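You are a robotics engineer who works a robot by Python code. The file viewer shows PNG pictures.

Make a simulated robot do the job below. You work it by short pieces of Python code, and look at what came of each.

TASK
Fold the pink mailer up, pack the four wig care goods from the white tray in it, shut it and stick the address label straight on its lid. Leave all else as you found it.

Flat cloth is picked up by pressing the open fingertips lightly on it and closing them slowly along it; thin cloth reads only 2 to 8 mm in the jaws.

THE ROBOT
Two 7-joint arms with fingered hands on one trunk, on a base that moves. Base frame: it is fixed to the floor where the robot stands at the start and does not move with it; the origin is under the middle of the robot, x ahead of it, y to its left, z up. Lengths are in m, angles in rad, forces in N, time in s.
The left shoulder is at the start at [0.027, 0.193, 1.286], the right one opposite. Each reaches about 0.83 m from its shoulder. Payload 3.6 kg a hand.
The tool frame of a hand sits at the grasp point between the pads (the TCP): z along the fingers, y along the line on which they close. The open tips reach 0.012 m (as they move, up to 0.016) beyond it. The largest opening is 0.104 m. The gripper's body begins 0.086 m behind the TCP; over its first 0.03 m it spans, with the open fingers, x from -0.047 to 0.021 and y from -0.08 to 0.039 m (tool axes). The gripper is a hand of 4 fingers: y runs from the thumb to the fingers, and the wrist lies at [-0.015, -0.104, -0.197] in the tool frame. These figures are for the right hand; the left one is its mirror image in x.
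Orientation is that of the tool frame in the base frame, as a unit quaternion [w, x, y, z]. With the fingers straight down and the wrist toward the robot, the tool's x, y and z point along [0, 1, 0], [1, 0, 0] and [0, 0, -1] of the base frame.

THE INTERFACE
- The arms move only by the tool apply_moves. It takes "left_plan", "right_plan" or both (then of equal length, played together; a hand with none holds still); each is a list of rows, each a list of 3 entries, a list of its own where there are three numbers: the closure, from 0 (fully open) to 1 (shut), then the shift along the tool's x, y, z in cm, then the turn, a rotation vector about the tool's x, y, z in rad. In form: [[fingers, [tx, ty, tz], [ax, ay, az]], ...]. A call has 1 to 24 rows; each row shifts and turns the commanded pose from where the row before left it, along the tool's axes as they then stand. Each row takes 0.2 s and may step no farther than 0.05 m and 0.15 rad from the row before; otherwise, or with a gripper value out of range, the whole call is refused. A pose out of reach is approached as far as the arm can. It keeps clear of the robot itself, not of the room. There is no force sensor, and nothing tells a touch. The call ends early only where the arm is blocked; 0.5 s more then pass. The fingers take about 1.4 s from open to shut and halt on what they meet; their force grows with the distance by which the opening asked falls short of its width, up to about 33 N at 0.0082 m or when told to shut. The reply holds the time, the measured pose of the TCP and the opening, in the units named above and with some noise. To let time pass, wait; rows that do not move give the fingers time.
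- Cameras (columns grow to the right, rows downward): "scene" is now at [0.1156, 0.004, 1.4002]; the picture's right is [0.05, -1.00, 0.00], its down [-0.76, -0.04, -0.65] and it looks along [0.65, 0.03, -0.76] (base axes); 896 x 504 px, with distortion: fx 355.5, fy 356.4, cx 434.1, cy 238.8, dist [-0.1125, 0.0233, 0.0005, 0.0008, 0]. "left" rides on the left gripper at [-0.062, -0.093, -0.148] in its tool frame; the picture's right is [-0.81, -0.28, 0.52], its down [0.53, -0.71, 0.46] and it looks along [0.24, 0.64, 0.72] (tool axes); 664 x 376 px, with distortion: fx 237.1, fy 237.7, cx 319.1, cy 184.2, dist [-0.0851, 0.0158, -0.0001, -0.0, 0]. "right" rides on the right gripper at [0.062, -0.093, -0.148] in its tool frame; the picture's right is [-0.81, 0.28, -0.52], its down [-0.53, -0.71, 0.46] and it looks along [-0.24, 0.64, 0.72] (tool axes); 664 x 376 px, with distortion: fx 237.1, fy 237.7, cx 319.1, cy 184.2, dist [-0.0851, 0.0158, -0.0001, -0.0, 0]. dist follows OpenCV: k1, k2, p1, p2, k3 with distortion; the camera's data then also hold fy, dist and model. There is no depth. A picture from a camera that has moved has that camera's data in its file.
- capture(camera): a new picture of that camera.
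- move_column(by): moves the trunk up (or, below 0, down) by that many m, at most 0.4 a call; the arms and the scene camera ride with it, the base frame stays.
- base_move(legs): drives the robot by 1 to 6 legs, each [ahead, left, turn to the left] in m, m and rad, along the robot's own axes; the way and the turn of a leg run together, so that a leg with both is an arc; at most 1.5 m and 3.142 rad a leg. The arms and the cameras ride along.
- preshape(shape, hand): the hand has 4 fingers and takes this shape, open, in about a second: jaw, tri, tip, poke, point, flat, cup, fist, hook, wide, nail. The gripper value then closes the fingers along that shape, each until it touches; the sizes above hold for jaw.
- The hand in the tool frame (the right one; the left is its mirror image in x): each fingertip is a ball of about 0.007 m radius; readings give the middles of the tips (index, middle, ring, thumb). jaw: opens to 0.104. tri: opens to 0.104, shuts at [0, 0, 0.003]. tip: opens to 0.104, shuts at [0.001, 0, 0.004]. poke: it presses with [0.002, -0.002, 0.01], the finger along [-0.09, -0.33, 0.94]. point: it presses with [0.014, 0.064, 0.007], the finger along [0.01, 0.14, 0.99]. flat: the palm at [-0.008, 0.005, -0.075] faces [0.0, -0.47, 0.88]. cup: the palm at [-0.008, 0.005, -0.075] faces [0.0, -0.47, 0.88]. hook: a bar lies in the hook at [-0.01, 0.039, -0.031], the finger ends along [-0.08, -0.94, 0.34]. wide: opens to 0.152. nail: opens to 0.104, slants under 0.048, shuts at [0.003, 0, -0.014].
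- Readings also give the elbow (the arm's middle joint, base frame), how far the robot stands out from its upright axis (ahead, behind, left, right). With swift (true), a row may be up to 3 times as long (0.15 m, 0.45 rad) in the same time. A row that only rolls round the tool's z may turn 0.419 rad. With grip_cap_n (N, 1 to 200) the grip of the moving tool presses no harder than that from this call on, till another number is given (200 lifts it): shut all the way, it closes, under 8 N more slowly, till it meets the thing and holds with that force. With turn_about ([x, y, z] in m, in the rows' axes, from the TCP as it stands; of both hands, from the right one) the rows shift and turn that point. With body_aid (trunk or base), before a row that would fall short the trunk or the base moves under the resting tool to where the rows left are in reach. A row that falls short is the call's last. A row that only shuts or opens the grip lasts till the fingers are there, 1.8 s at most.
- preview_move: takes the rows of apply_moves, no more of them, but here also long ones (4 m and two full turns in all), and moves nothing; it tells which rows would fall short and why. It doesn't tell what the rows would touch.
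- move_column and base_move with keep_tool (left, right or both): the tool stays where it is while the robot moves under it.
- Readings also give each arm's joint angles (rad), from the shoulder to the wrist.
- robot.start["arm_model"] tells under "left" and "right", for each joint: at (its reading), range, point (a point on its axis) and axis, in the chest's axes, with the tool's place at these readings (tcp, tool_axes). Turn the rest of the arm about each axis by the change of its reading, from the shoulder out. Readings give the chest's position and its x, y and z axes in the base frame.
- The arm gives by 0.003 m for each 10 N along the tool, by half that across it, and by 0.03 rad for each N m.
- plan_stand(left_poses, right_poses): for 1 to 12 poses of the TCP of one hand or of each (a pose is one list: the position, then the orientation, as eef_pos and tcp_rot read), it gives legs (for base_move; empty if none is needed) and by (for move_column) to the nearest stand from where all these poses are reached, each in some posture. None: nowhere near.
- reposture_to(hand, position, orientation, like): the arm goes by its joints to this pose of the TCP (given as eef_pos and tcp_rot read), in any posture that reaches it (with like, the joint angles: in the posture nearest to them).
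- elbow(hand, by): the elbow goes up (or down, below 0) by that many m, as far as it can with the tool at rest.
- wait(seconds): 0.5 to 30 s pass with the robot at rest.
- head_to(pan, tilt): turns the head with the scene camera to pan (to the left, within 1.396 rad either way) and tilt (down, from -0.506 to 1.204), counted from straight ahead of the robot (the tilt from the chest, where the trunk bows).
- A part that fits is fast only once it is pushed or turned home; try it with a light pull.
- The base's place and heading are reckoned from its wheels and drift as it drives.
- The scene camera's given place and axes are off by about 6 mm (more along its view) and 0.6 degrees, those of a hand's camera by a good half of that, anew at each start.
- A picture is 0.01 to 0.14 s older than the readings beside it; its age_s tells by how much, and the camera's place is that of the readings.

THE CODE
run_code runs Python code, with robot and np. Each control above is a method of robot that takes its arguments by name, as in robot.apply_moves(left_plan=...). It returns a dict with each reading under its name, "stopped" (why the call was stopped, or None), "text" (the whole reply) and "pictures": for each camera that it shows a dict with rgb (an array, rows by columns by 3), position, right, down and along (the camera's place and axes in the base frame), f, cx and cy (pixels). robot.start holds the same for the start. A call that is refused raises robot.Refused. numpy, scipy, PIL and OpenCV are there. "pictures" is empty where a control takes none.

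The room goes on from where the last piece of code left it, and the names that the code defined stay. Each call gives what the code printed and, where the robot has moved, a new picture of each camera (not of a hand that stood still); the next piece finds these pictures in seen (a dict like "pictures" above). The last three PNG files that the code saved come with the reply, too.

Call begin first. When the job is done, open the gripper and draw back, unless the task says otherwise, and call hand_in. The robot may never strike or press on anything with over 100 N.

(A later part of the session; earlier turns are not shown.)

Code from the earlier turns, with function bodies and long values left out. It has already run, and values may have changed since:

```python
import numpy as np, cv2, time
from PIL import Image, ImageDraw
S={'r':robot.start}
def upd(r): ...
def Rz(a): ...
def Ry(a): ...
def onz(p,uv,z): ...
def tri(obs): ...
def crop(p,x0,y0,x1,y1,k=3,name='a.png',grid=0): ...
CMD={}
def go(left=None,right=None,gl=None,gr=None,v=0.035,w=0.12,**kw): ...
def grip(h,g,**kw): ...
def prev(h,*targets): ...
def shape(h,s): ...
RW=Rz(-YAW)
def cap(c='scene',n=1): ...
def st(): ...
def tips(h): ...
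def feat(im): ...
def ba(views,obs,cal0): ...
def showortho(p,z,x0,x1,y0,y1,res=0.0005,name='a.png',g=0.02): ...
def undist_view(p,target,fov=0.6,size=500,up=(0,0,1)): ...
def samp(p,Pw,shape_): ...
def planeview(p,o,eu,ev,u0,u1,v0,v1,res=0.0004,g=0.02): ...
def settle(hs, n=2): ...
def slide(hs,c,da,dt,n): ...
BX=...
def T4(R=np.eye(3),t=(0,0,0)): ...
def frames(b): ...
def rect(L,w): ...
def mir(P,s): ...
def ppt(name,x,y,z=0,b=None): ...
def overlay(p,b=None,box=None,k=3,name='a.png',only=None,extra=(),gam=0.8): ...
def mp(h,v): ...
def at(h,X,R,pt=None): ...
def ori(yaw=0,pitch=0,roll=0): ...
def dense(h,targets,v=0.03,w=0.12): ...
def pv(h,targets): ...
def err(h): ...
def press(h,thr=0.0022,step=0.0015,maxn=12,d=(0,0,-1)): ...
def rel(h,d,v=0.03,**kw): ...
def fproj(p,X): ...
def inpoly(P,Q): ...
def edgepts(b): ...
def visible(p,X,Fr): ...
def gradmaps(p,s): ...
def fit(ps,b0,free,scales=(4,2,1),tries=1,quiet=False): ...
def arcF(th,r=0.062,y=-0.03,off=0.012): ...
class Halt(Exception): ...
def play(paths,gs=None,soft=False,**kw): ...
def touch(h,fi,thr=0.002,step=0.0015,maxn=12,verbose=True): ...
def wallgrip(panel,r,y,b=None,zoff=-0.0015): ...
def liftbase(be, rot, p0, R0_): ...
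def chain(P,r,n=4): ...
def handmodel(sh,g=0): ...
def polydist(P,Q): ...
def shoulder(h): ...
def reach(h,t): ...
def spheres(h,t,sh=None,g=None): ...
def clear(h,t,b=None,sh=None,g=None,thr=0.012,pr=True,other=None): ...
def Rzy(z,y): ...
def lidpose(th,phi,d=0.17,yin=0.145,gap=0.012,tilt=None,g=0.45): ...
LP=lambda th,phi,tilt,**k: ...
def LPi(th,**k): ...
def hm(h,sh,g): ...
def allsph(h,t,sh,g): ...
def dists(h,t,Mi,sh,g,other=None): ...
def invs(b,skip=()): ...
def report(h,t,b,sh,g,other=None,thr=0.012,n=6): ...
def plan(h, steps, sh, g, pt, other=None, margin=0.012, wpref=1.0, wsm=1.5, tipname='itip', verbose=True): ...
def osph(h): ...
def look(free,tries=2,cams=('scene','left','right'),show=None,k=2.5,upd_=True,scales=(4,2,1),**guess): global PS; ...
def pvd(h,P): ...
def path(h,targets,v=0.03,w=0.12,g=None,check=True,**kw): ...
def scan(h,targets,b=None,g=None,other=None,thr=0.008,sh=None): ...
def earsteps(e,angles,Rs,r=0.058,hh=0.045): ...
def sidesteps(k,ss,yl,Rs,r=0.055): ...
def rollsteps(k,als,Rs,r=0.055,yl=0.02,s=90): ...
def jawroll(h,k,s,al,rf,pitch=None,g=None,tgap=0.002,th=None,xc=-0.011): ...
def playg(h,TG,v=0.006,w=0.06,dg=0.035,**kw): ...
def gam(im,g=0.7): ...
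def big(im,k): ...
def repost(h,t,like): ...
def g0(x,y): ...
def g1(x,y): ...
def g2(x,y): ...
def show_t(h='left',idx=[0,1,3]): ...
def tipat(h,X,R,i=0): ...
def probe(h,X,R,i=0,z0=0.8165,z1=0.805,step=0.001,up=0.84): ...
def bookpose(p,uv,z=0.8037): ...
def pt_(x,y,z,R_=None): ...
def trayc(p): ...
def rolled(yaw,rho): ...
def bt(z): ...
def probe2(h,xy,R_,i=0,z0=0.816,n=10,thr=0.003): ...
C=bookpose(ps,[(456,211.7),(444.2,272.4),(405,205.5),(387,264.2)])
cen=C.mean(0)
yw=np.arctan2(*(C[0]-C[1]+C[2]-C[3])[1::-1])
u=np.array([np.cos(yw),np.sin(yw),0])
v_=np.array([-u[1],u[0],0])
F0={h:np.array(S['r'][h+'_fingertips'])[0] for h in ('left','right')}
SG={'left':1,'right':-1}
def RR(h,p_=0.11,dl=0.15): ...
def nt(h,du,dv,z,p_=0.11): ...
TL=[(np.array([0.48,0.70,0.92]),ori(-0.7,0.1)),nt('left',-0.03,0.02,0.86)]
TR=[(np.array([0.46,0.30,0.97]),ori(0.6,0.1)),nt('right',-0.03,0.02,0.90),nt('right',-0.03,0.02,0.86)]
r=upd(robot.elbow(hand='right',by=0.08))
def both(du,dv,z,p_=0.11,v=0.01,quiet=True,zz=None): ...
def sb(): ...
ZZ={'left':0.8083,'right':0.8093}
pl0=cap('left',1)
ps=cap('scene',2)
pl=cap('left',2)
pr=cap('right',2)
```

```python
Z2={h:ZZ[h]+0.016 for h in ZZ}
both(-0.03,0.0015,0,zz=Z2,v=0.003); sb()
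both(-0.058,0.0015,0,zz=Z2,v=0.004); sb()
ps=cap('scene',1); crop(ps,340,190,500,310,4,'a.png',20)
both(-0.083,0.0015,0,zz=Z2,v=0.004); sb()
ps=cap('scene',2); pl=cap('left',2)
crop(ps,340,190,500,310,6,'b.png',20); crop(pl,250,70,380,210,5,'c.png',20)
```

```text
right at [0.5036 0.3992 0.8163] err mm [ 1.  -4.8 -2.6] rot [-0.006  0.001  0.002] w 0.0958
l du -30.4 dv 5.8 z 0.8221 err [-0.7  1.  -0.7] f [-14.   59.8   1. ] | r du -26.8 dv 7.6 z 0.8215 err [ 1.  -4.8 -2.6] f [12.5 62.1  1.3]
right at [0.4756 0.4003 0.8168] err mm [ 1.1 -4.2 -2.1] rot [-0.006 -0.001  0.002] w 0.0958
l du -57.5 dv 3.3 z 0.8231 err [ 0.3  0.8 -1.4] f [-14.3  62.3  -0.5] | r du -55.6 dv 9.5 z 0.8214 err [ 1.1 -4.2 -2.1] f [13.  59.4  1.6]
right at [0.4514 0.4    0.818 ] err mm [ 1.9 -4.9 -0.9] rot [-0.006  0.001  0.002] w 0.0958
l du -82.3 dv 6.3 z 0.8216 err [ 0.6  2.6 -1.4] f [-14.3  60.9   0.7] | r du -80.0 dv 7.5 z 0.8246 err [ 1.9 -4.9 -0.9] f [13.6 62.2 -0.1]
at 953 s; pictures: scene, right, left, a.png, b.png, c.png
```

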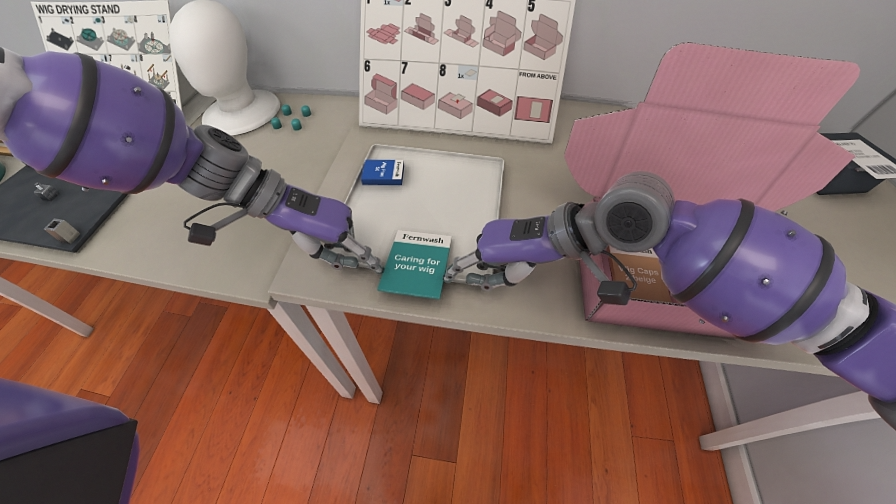

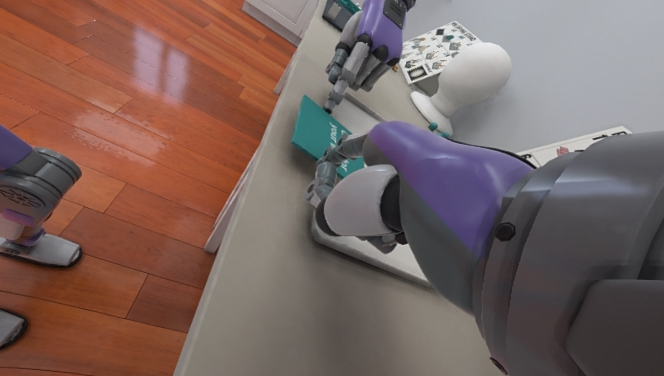

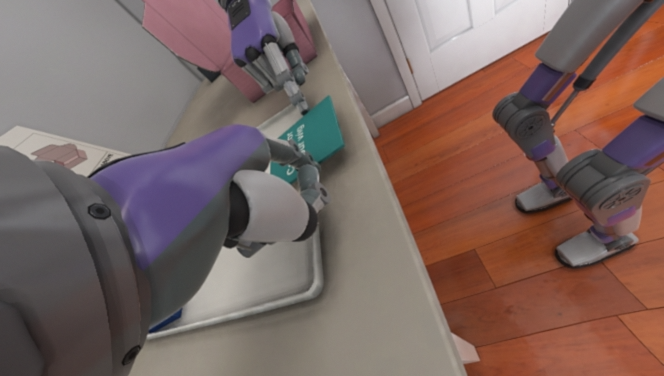

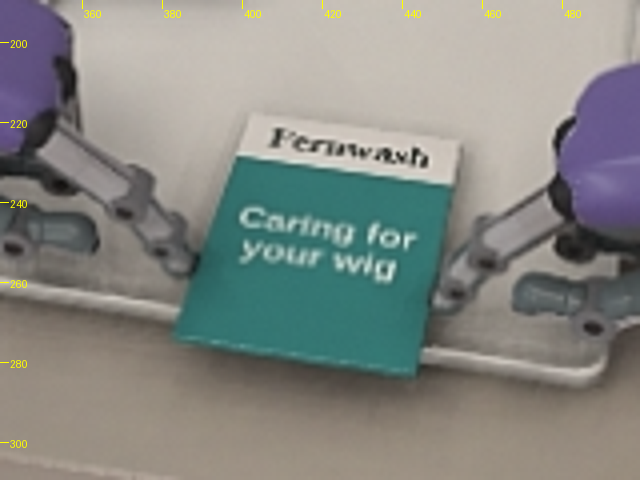

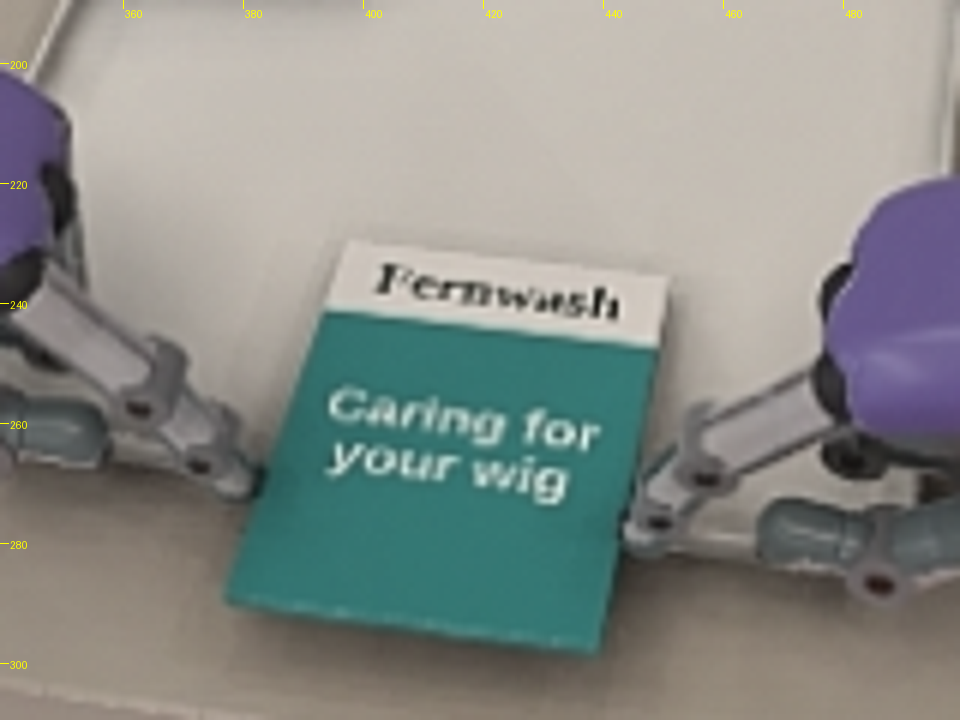

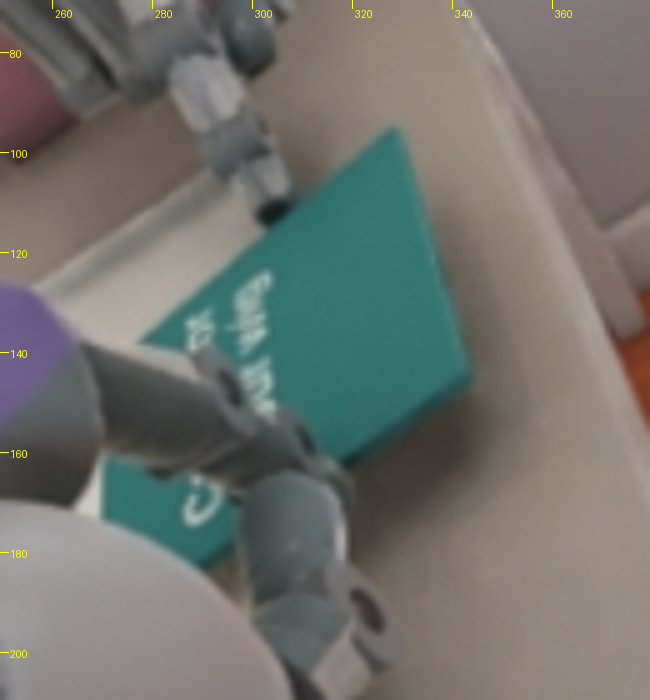

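```python
Z3={h:ZZ[h]+0.0115 for h in ZZ}
both(-0.083,0.002,0,zz=Z3,v=0.002); sb()
both(-0.083,0.018,0,zz=Z3,v=0.004); sb()
both(-0.07,0.03,0.88,v=0.015)
path('right',[(np.array([0.46,0.28,0.98]),ori(0.6,0.15)),(np.array([0.47,0.0,1.0]),ori(0.2,0.2))])
ps=cap('scene',3); pl=cap('left',2); st()
crop(ps,340,190,500,310,6,'b.png',20)
```

```text
right at [0.4508 0.3988 0.8131] err mm [ 1.3 -5.6 -1.3] rot [-0.006  0.001  0.002] w 0.0958
l du -83.1 dv 5.9 z 0.8194 err [-0.   3.4 -0.7] f [-14.8  62.7  -0.4] | r du -80.6 dv 8.7 z 0.8197 err [ 1.3 -5.6 -1.3] f [13.6 62.2 -0.1]
l du -82.1 dv 6.0 z 0.8259 err [ 0.7 -1.6 -0.4] f [-16.1  74.2  -5.3] | r du -81.2 dv 12.4 z 0.8239 err [ 1.  -2.  -1.3] f [15.1 71.2 -3. ]
right at [ 0.4712 -0.0009  0.9998] err mm [ 1.2 -0.9 -0.2] rot [ 0.004  0.002 -0.   ] w 0.0002
left [0.4663 0.6525 0.8745] y [ 0.14 -0.98  0.11] z [ 0.01 -0.11 -0.99] w 0.0961 point q [-0.428, 2.325, 0.229, 1.719, 0.086, 0.689, 1.154] elb [0.263 0.832 1.262]
right [ 0.4712 -0.0009  0.9998] y [0.96 0.19 0.2 ] z [ 0.19  0.04 -0.98] w 0.0002 point q [1.419, 1.792, -0.965, 1.993, 1.628, -0.632, 0.068] elb [ 0.049 -0.085  1.198]
t 960.7 stopped None out [0.537, 0.261, 0.489, 0.567]
at 961 s; pictures: scene, right, left, b.png
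```

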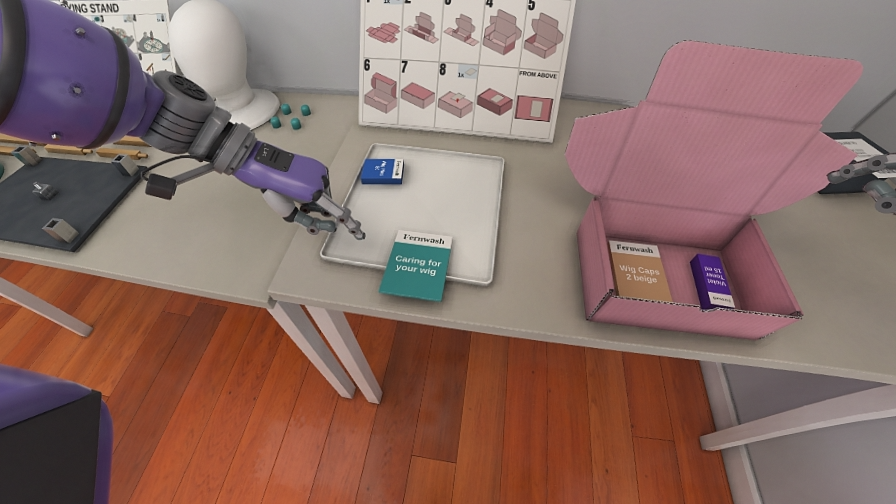

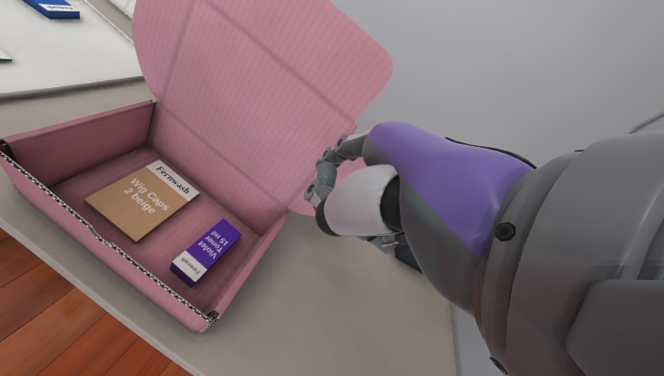

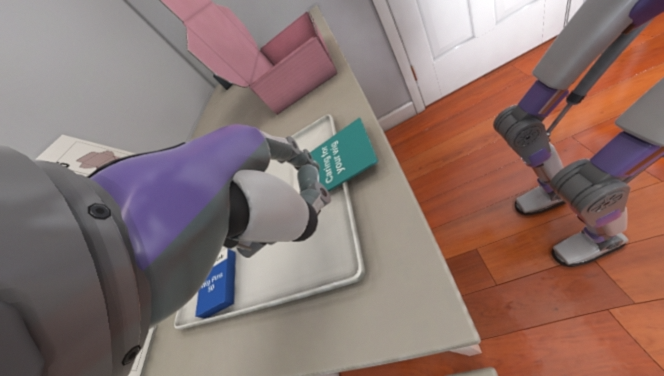

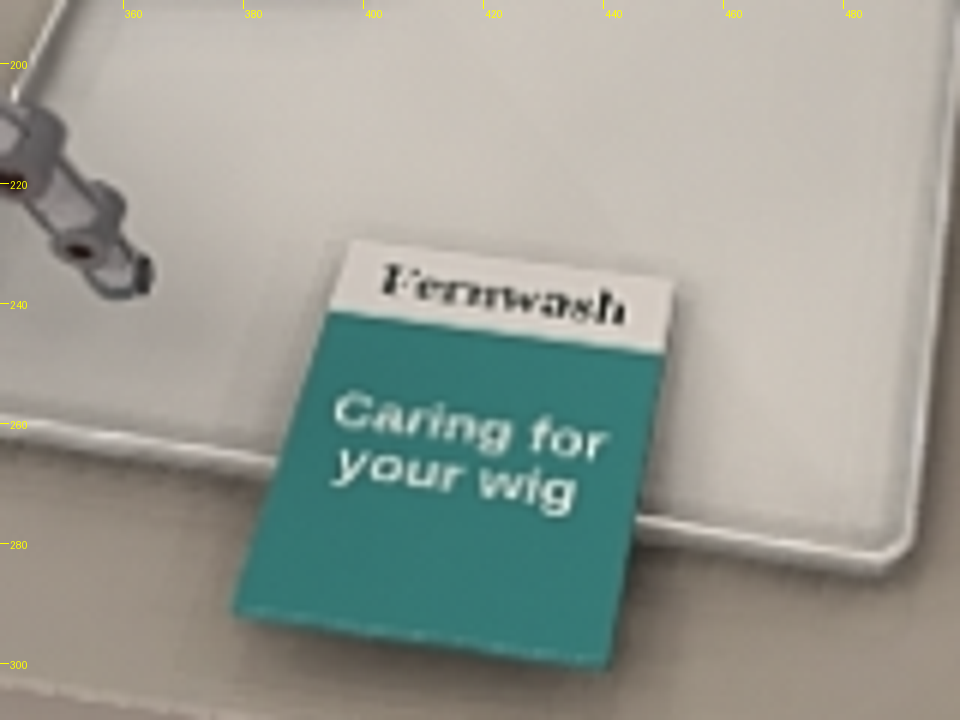

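```python
Cf=onz(ps,[(452,235.7),(397.7,229.3)],0.8037); Cn=onz(ps,[(441,299.3),(378.2,290.3)],0.8168); print(Cf,Cn,np.linalg.norm(Cf-Cn,axis=1),np.linalg.norm(Cn[0]-Cn[1]))
print(tri([(ps,(378.2,290.3)),(pl,(377,161.5))]))
cen=(Cf.mean(0)+Cn.mean(0))/2; dd=Cf.mean(0)-Cn.mean(0); yw=np.arctan2(dd[1],dd[0]); sl=np.arcsin(-dd[2]/0.124); print(cen,yw,sl)
rel('left',(0,0,0.02))
shape('left','tri')
Rt=Rz(yw)@Ry(sl*0.5)@ori(-np.pi/2,0.012)
P0=np.r_[cen[:2]+[0.006,0],0.8145]
T=[(P0+[0,0,0.06],Rt),(P0+[0,0,0.02],Rt)]
Rp=ori(BX['a']-np.pi/2,0.012); Pp=np.array([0.505,0.18,0.826])
print(prev('left',*T,(P0,Rt),(P0+[0,0,0.12],Rt),(Pp+[0,0,0.11],Rp),(Pp,Rp))[:300])
path('left',T,v=0.02); upd(robot.wait(seconds=0.5)); show_t(); st()
pl=cap('left',2); crop(pl,230,100,480,376,3,'a.png',20)
```

```text
[[0.5366 0.468  0.8037]
 [0.5362 0.5583 0.8037]] [[0.4126 0.4676 0.8168]
 [0.4127 0.5575 0.8168]] [0.1246 0.1242] 0.08990434423610671
(array([0.4124, 0.5582, 0.8151]), [array([-0.3,  0.7]), array([-1., -0.])])
[0.4745 0.5129 0.8102] 0.0046458996558813815 0.10584267072824684
left at [0.4661 0.6538 0.8923] err mm [-0.4 -0.6 -0.8] rot [-0.     0.     0.002] w 0.0961
left hand would fall short: row 5, 6 (row 5: joint 2 at its end (1 is at the shoulder); short by 0.233 m and 0.035 rad; another posture of the arm reaches the last pose; with body_aid the robot looks for a place from which the rows are in reach)
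left fingertips at the last pose, as now bent (base fr
left at [0.4787 0.5112 0.8348] err mm [-1.8 -1.7  0.3] rot [ 0.001 -0.005 -0.003] w 0.103
g 0.0 err [-1.4 -1.5  0.5] [ 0.001 -0.003 -0.003] w 0.103 [[0.4694, 0.456, 0.8318], [0.4879, 0.4528, 0.8312], [0.479, 0.5715, 0.8321]] [[-9.6, 55.3, 4.3], [8.9, 58.5, 4.0], [0.1, -60.2, 2.2]]
left [0.4791 0.5114 0.835 ] y [ 0.   -1.    0.01] z [-0.05 -0.01 -1.  ] w 0.103 tri q [-0.771, 2.557, 0.688, 1.653, -0.377, 0.557, 1.702] elb [0.338 0.768 1.212]
right [ 0.471  -0.0005  1.    ] y [0.96 0.19 0.2 ] z [ 0.19  0.04 -0.98] w 0.0002 point q [1.438, 1.787, -0.984, 1.993, 1.623, -0.635, 0.068] elb [ 0.049 -0.085  1.198]
t 965.4 stopped None out [0.55, 0.261, 0.428, 0.567]
at 965 s; pictures: scene, left, a.png
```

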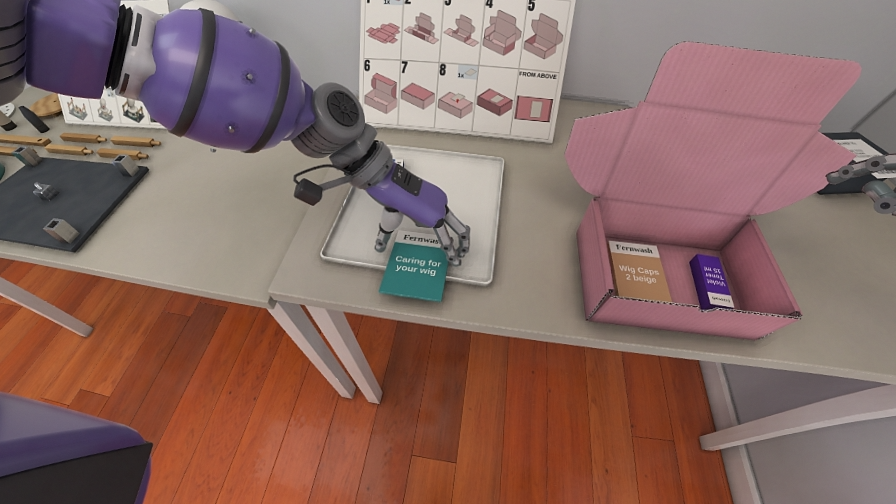

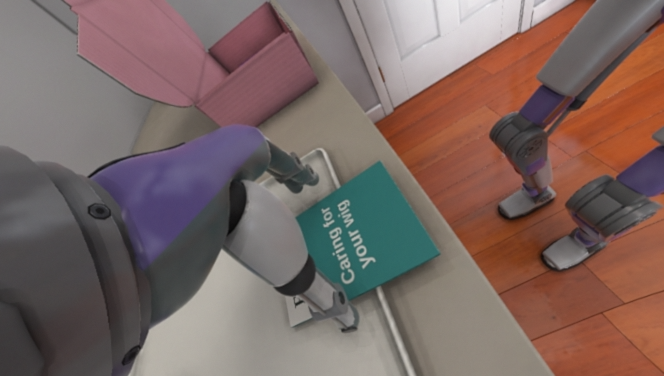

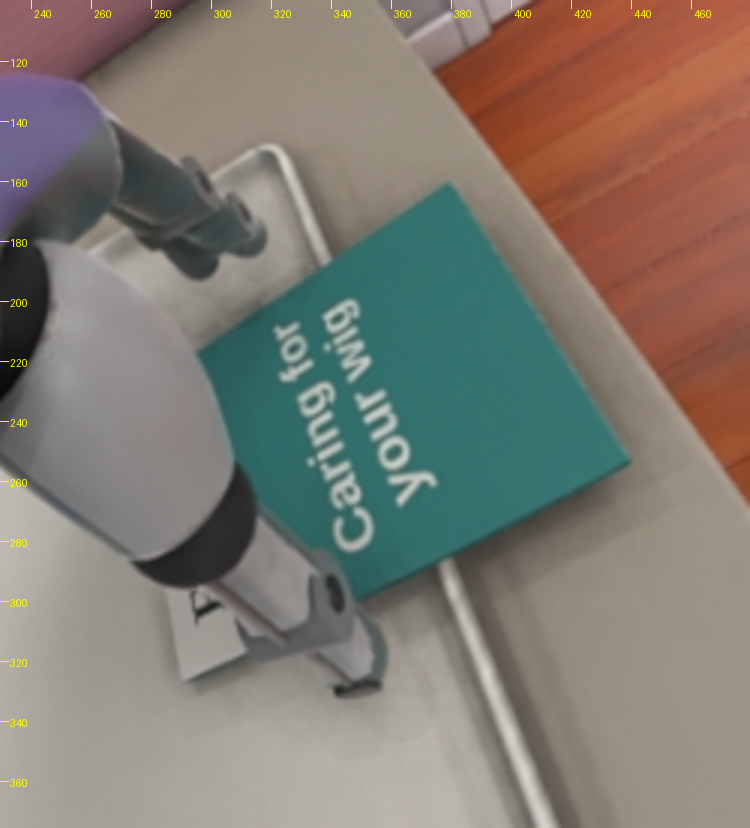

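```python
path('left',[(np.array([0.48,0.53,0.90]),Rt),(np.array([0.45,0.58,0.97]),Rt)])
repost('left',(np.array([0.46,0.56,0.97]),Rt),[1.5,1.0,-1.3,1.4,2.0,-1.2,-1.6]); st()
print(prev('left',*T,(P0,Rt),(P0+[0,0,0.12],Rt),(Pp+[0,0,0.11],Rp),(Pp,Rp))[:300])
```

```text
left at [0.4494 0.5784 0.97  ] err mm [-0.6 -1.6  0. ] rot [ 0.001 -0.003 -0.003] w 0.103
None [1.986, 0.993, -1.433, 1.815, 2.039, -1.201, -0.81] [0.4604 0.5605 0.9701]
left [0.4604 0.5605 0.9701] y [ 0.01 -1.    0.01] z [-0.05 -0.01 -1.  ] w 0.103 tri q [1.986, 0.993, -1.433, 1.815, 2.039, -1.201, -0.81] elb [0.267 0.856 1.145]
right [ 0.4711 -0.0005  0.9999] y [0.96 0.19 0.2 ] z [ 0.19  0.04 -0.98] w 0.0002 point q [1.45, 1.784, -0.998, 1.993, 1.616, -0.637, 0.07] elb [ 0.049 -0.083  1.195]
t 972.2 stopped None out [0.537, 0.26, 0.507, 0.567]
every row is in reach
left fingertips at the last pose, as now bent (base frame): [[0.442, 0.255, 0.823], [0.461, 0.256, 0.823], [0.458, 0.325, 0.882], [0.419, 0.368, 0.824]]
at 972 s; pictures: scene, left
```

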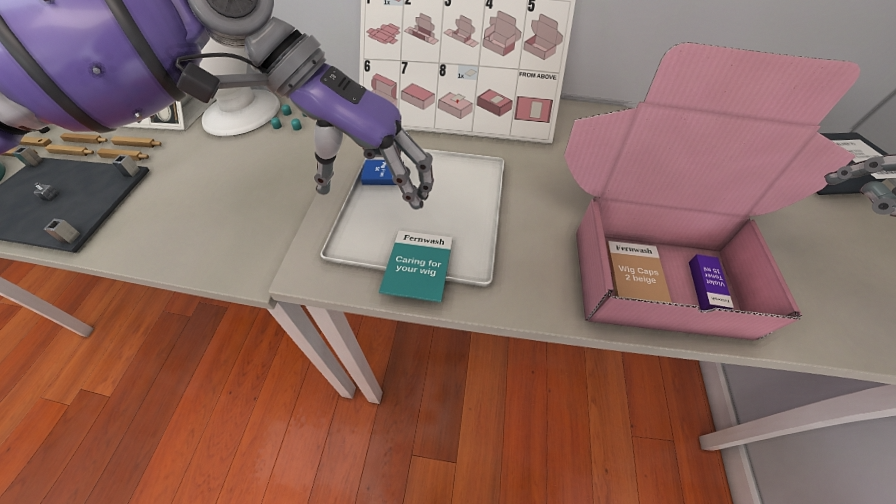

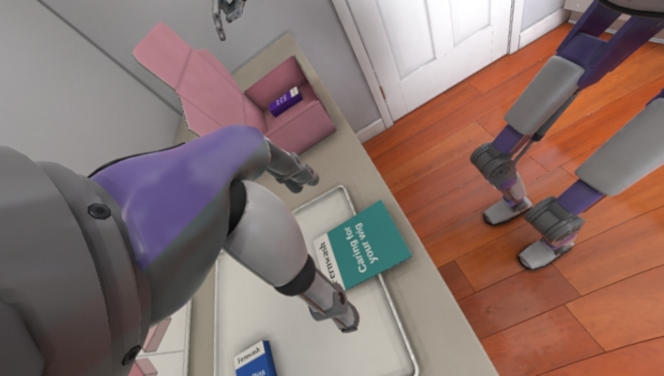

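```python
P0[2]=0.8157
path('left',[(P0+[0,0,0.06],Rt),(P0+[0,0,0.012],Rt)],v=0.02,g=0.03)
path('left',[(P0,Rt)],v=0.004); show_t()
play({'left':[CMD['left']]},{'left':1.0},quiet=True,grip_cap_n=6); upd(robot.wait(seconds=0.6)); show_t()
rel('left',(0,0,0.016),v=0.004); show_t()
pl=cap('left',1); crop(pl,230,100,480,376,3,'a.png',20); ps=cap('scene',1); crop(ps,340,190,500,310,6,'b.png',20)
```

```text
left at [0.4778 0.5123 0.8271] err mm [-2.7 -0.6 -0.6] rot [ 0.001 -0.001  0.003] w 0.1001
left at [0.4793 0.5115 0.8157] err mm [-1.3 -1.3  0. ] rot [-0.001 -0.001  0.003] w 0.1
g 0.03 err [-1.3 -1.3  0. ] [-0.001 -0.001  0.003] w 0.1 [[0.4714, 0.4549, 0.8138], [0.488, 0.4531, 0.8122], [0.479, 0.5697, 0.8125]] [[-8.2, 56.5, 3.1], [8.5, 58.5, 3.8], [0.4, -58.2, 2.4]]
g 1.0 err [-1.4 -1.8  0.3] [-0.001 -0.003  0.003] w 0.0853 [[0.4702, 0.4621, 0.8135], [0.4886, 0.4607, 0.8126], [0.4788, 0.5619, 0.813]] [[-9.2, 48.8, 3.6], [9.3, 50.4, 3.6], [0.2, -50.9, 2.3]]
left at [0.4783 0.5122 0.8309] err mm [-2.2 -0.6 -0.8] rot [-0.001 -0.001  0.003] w 0.084
g 1.0 err [-2.2 -0.6 -0.8] [-0.001 -0.001  0.003] w 0.084 [[0.4693, 0.4633, 0.8284], [0.4878, 0.4619, 0.8275], [0.478, 0.5631, 0.8279]] [[-9.2, 48.8, 3.6], [9.3, 50.4, 3.6], [0.2, -50.9, 2.3]]
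at 978 s; pictures: scene, left, a.png, b.png
```

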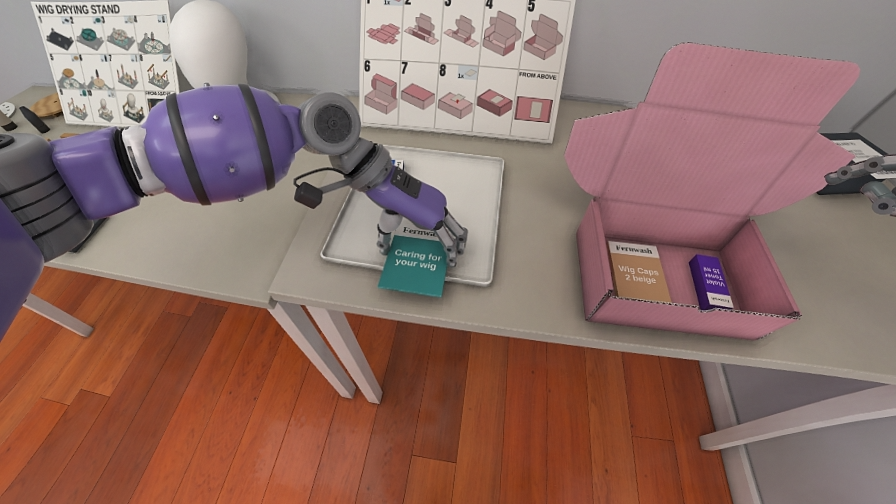

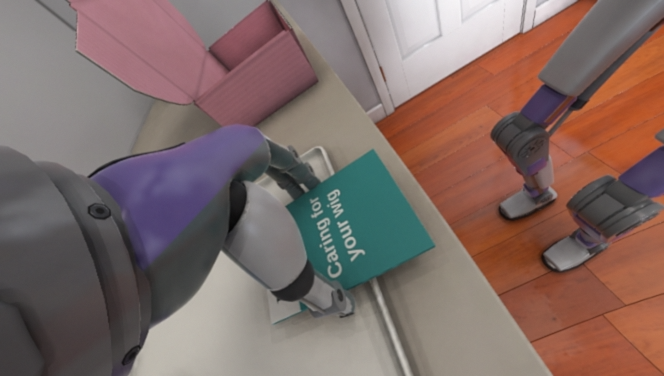

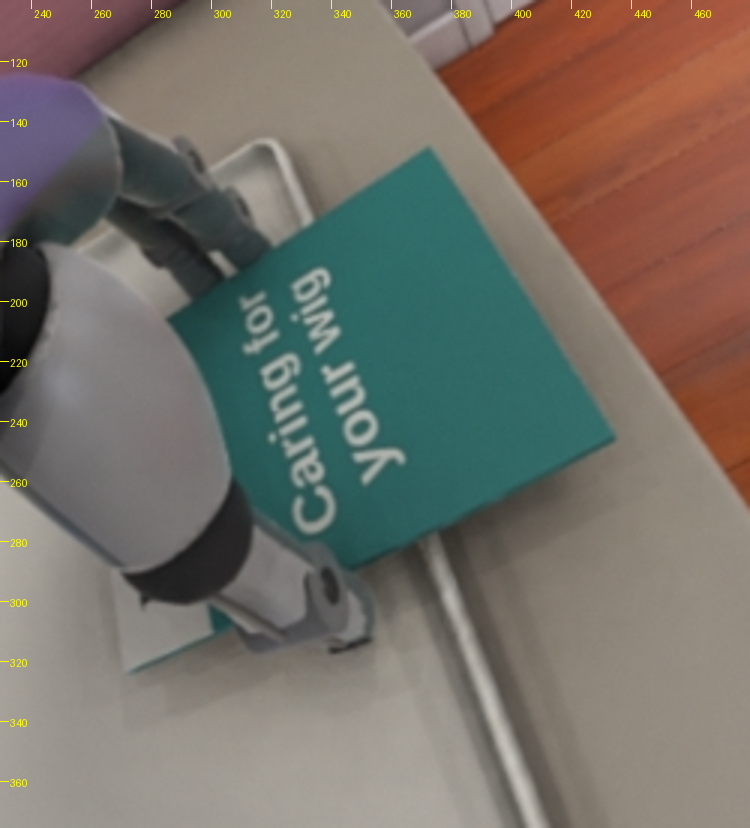

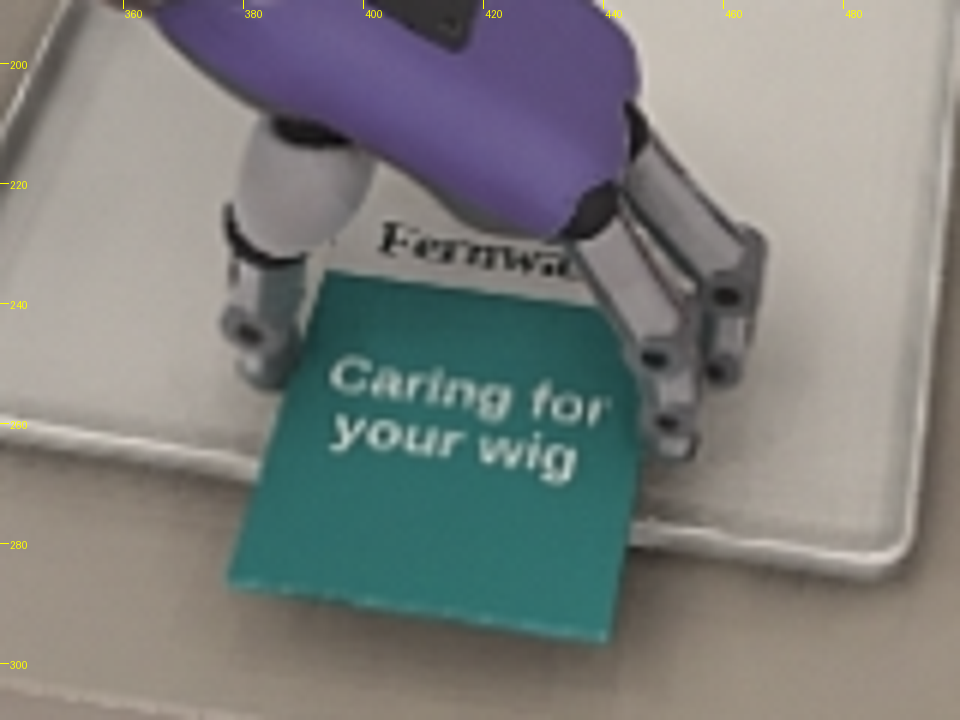

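```python
print('caps',onz(ps,[(609.5,241),(657.5,245.5),(670.5,302.5)],0.812))
Rp=Rz(BX['a'])@Ry(-0.053)@ori(-np.pi/2,0.012)
Pp=ppt('base',0.007+0.004,0.036,0); Pp[2]=0.8215
T=[(np.r_[CMD['left'][0][:2],0.92],Rp),(np.r_[0.49,0.36,0.925],Rp),(np.r_[0.495,Pp[1],0.925],Rp),(Pp+[-0.003,0,0.07],Rp)]
scan('left',T+[(Pp,Rp)],g=0.06,thr=0.015)
path('left',T,v=0.02); show_t()
pl=cap('left',2); ps=cap('scene',2); crop(ps,540,130,840,350,3,'b.png',20)
```

```text
caps [[0.5598 0.2138 0.812 ]
 [0.5628 0.1337 0.812 ]
 [0.4579 0.1368 0.812 ]]
scan left n 38 reach 0.41..0.57 {'iL': (15, 'ttip', 33), 'table': (11, 'itip', 37), 'base': (9, 'itip', 37)}
left at [0.5068 0.1738 0.8914] err mm [-1.1 -0.1 -0.1] rot [-0.001  0.004 -0.002] w 0.0854
g 1.0 err [-1.1 -0.1 -0.1] [-0.001  0.004 -0.002] w 0.0854 [[0.4978, 0.125, 0.888], [0.5163, 0.1234, 0.8889], [0.507, 0.2247, 0.8885]] [[-9.2, 48.8, 3.6], [9.3, 50.4, 3.6], [0.2, -50.9, 2.3]]
at 984 s; pictures: scene, left, b.png
```

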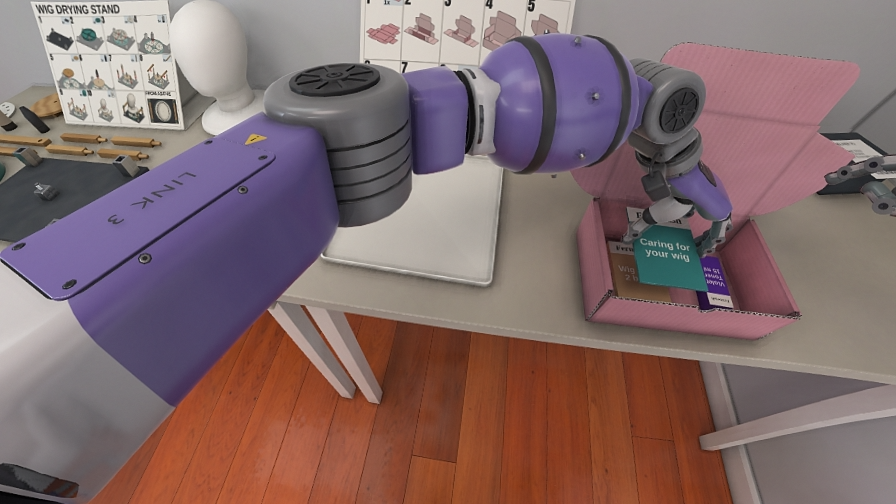

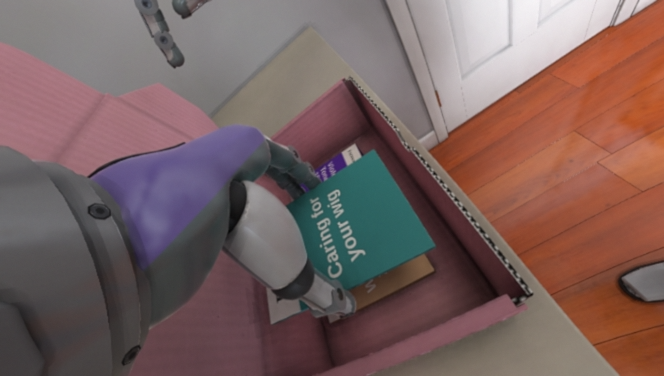

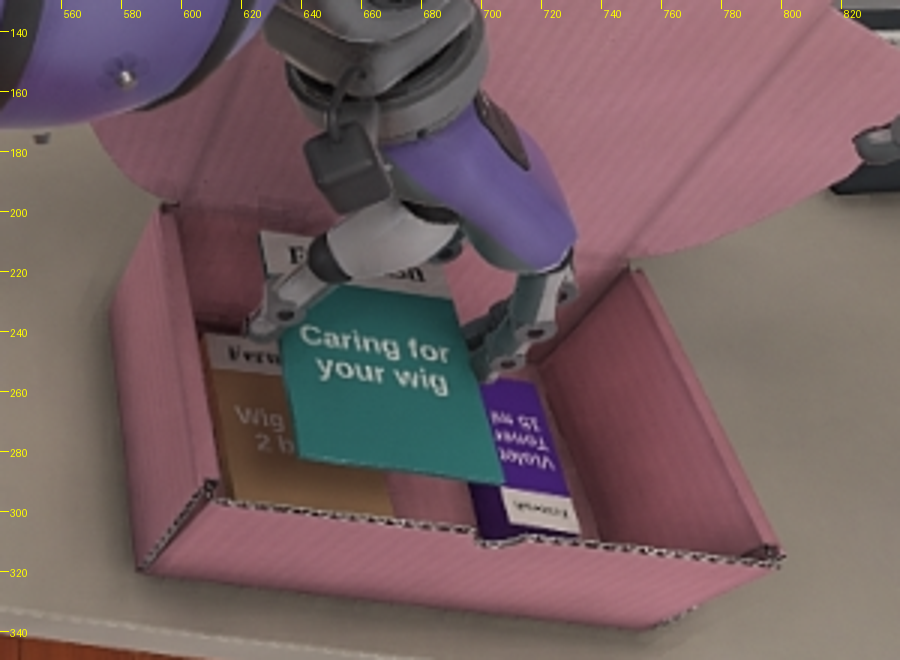

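```python
path('left',[(Pp+[0,0,0.012],Rp)],v=0.012); path('left',[(Pp,Rp)],v=0.003); show_t()
grip('left',0.05); upd(robot.wait(seconds=0.4)); show_t()
path('left',[(Pp+[-0.003,0,0.03],Rp)],v=0.008); path('left',[(Pp+[-0.012,0,0.11],Rp),(np.r_[0.49,0.40,0.94],Rp)],v=0.025)
ps=cap('scene',3); pl=cap('left',2); pr=cap('right',2); crop(pr,0,50,330,376,3,'a.png',20)
```

```text
left at [0.5096 0.1731 0.8353] err mm [-1.3 -0.8  1.8] rot [-0.001  0.002 -0.002] w 0.0854
left at [0.5089 0.1737 0.8218] err mm [-1.9 -0.2  0.3] rot [ 0.001  0.002 -0.004] w 0.0854
g 1.0 err [-1.9 -0.2  0.3] [ 0.001  0.002 -0.004] w 0.0854 [[0.4999, 0.1249, 0.8183], [0.5184, 0.1233, 0.8192], [0.5092, 0.2246, 0.8189]] [[-9.2, 48.8, 3.6], [9.3, 50.4, 3.6], [0.2, -50.9, 2.3]]
left at [0.509  0.1736 0.8221] err mm [-1.8 -0.3  0.6] rot [-0.003  0.001 -0.002] w 0.0965
Traceback (most recent call last):
  File "code153", line 3, in <module>
    grip('left',0.05); upd(robot.wait(seconds=0.4)); show_t()
                           ~~~~~~~~~~^^^^^^^^^^^^^
Refused: 0.4 is not a number from 0.5 to 30
at 989 s; pictures: scene, left
```

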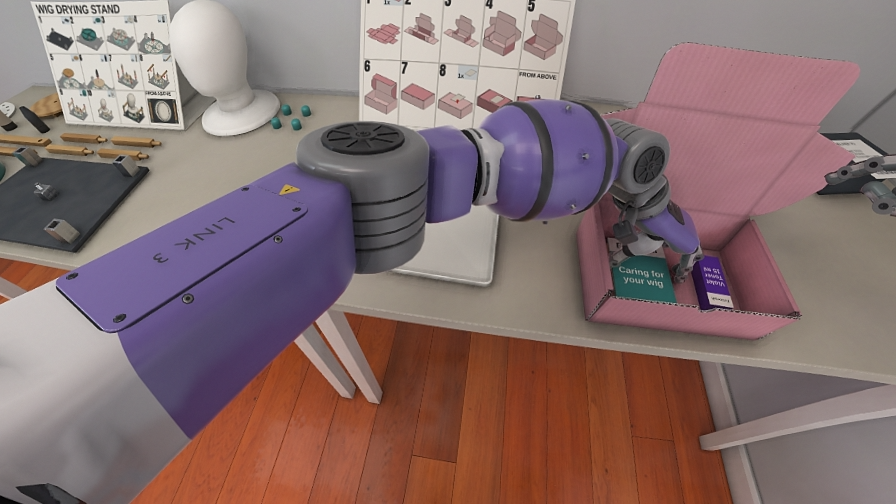

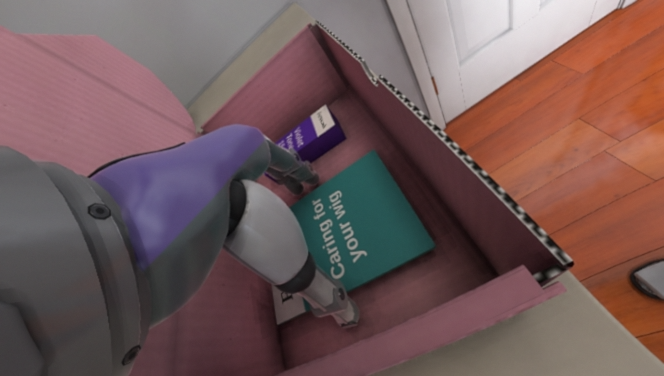

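```python
path('left',[(Pp+[-0.003,0,0.03],Rp)],v=0.008); path('left',[(Pp+[-0.012,0,0.11],Rp),(np.r_[0.49,0.40,0.94],Rp)],v=0.025)
shape('left','jaw')
path('left',[(np.r_[0.55,0.55,0.93],ori(-0.6,0)),(np.r_[0.65,0.62,0.88],ori(0.155,0))],g=0.2,grip_cap_n=200)
ps=cap('scene',3); pl=cap('left',3); crop(pl,240,140,440,340,4,'a.png',10); crop(ps,540,130,840,350,3,'b.png',20); st()
```

```text
left at [0.5061 0.1734 0.851 ] err mm [-1.7 -0.6 -0.5] rot [-0.003  0.001 -0.002] w 0.0965
left at [0.4893 0.4013 0.9401] err mm [-0.7  1.3  0.1] rot [-0.003  0.001 -0.002] w 0.0965
left at [0.6477 0.619  0.8829] err mm [-2.3 -1.   2.9] rot [-0.004  0.002  0.004] w 0.0848
left [0.6477 0.619  0.8829] y [ 0.99  0.16 -0.  ] z [-0. -0. -1.] w 0.0848 jaw q [1.955, 0.738, -1.644, 1.513, 0.909, -1.072, 1.138] elb [0.32  0.795 1.128]
right [ 0.4699 -0.0014  1.0014] y [0.96 0.2  0.2 ] z [ 0.2   0.04 -0.98] w 0.0002 point q [1.45, 1.784, -1.0, 1.993, 1.616, -0.635, 0.07] elb [ 0.049 -0.084  1.198]
t 997.7 stopped None out [0.72, 0.26, 0.449, 0.568]
at 998 s; pictures: scene, left, a.png, b.png
```

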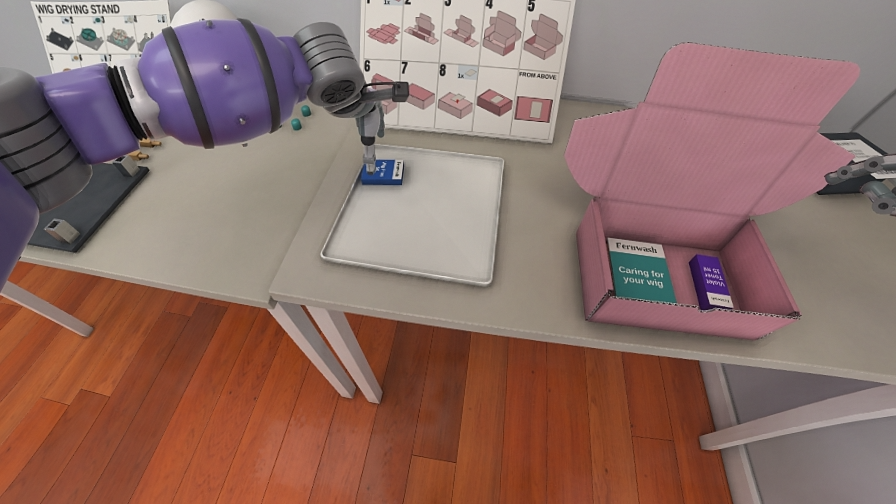

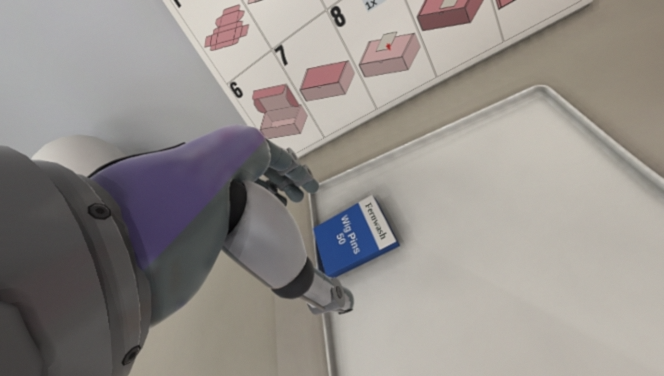

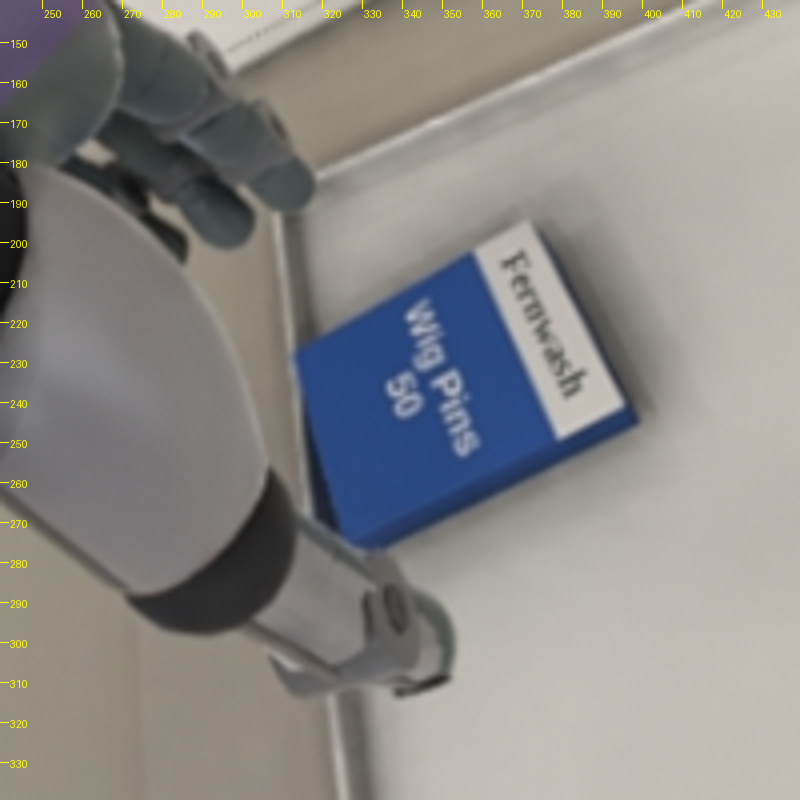

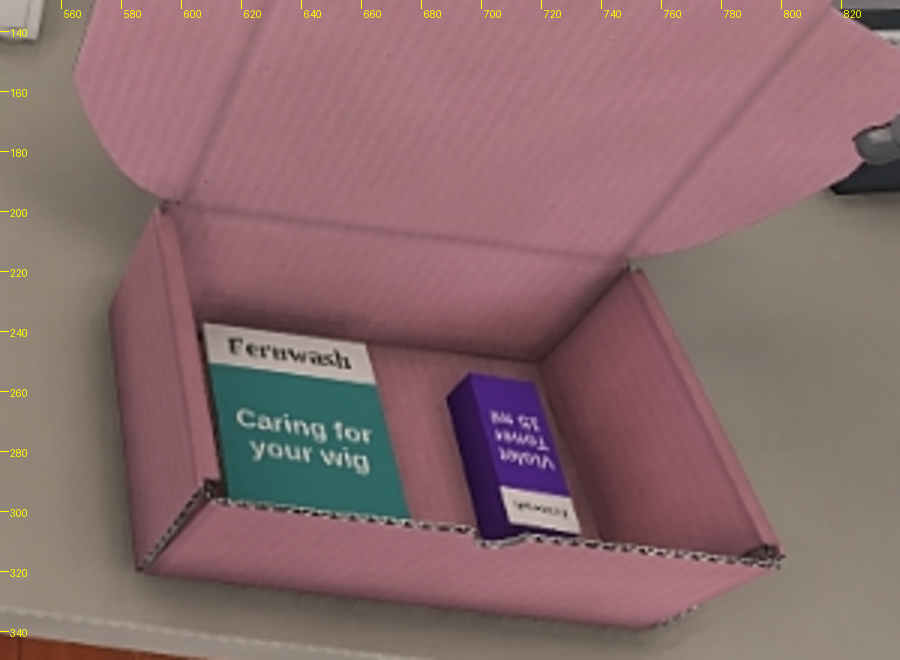

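```python
C=onz(pl,[(371.8,193.8),(395.6,240.8),(312.5,228),(326.3,274.5)],0.8158); print(C,np.linalg.norm(C[0]-C[1]),np.linalg.norm(C[0]-C[2]))
cen=C.mean(0); yw=np.arctan2(*(C[0]-C[1]+C[2]-C[3])[1::-1]); print(cen,yw)
Rg=ori(yw,0.01); Pg=np.r_[cen[:2],0.8175]+Rg@[-0.005,0,0]
path('left',[(Pg+[0,0,0.03],Rg)],v=0.015,g=0.25); path('left',[(Pg,Rg)],v=0.006); show_t(idx=[0,1,2,3])
play({'left':[CMD['left']]},{'left':1.0},quiet=True,grip_cap_n=8); upd(robot.wait(seconds=0.6)); show_t(idx=[0,1,2,3])
rel('left',(0,0,0.03),v=0.008); show_t()
pl=cap('left',1); crop(pl,240,140,440,340,4,'a.png',10)
```

```text
[[0.6998 0.5842 0.8158]
 [0.6447 0.5769 0.8158]
 [0.689  0.6588 0.8158]
 [0.6352 0.6507 0.8158]] 0.055528115464132395 0.07541584257040873
[0.6672 0.6177 0.8158] 0.14077273768134427
left at [0.6665 0.6127 0.8486] err mm [-1.4 -0.   1.1] rot [-0.006  0.     0.003] w 0.0777
left at [0.6665 0.6109 0.8172] err mm [-1.4 -1.8 -0.3] rot [-0.004 -0.003  0.003] w 0.0777
g 0.25 err [-1.4 -1.8 -0.3] [-0.004 -0.003  0.003] w 0.0777 [[0.7124, 0.6115, 0.8139], [0.7106, 0.6282, 0.8127], [0.7082, 0.6437, 0.8181], [0.6197, 0.6038, 0.813]] [[-6.0, 45.5, 3.9], [10.8, 46.1, 5.0], [26.5, 46.0, -0.4], [-0.4, -47.4, 3.6]]
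g 1.0 err [-1.5 -2.  -0.2] [-0.004 -0.003  0.003] w 0.049 [[0.6975, 0.6091, 0.8144], [0.6957, 0.6263, 0.8131], [0.6929, 0.6423, 0.8166], [0.6316, 0.6065, 0.8141]] [[-6.1, 30.6, 3.3], [11.2, 31.2, 4.5], [27.4, 30.8, 1.0], [0.8, -35.0, 2.8]]
left at [0.6653 0.6122 0.8482] err mm [-2.6 -0.5  0.7] rot [-0.005 -0.001  0.003] w 0.049
g 1.0 err [-2.6 -0.5  0.7] [-0.005 -0.001  0.003] w 0.049 [[0.6965, 0.6105, 0.8453], [0.6946, 0.6277, 0.844], [0.6306, 0.608, 0.845]] [[-6.1, 30.6, 3.3], [11.2, 31.2, 4.5], [0.8, -35.0, 2.8]]
at 1004 s; pictures: scene, left, a.png
```

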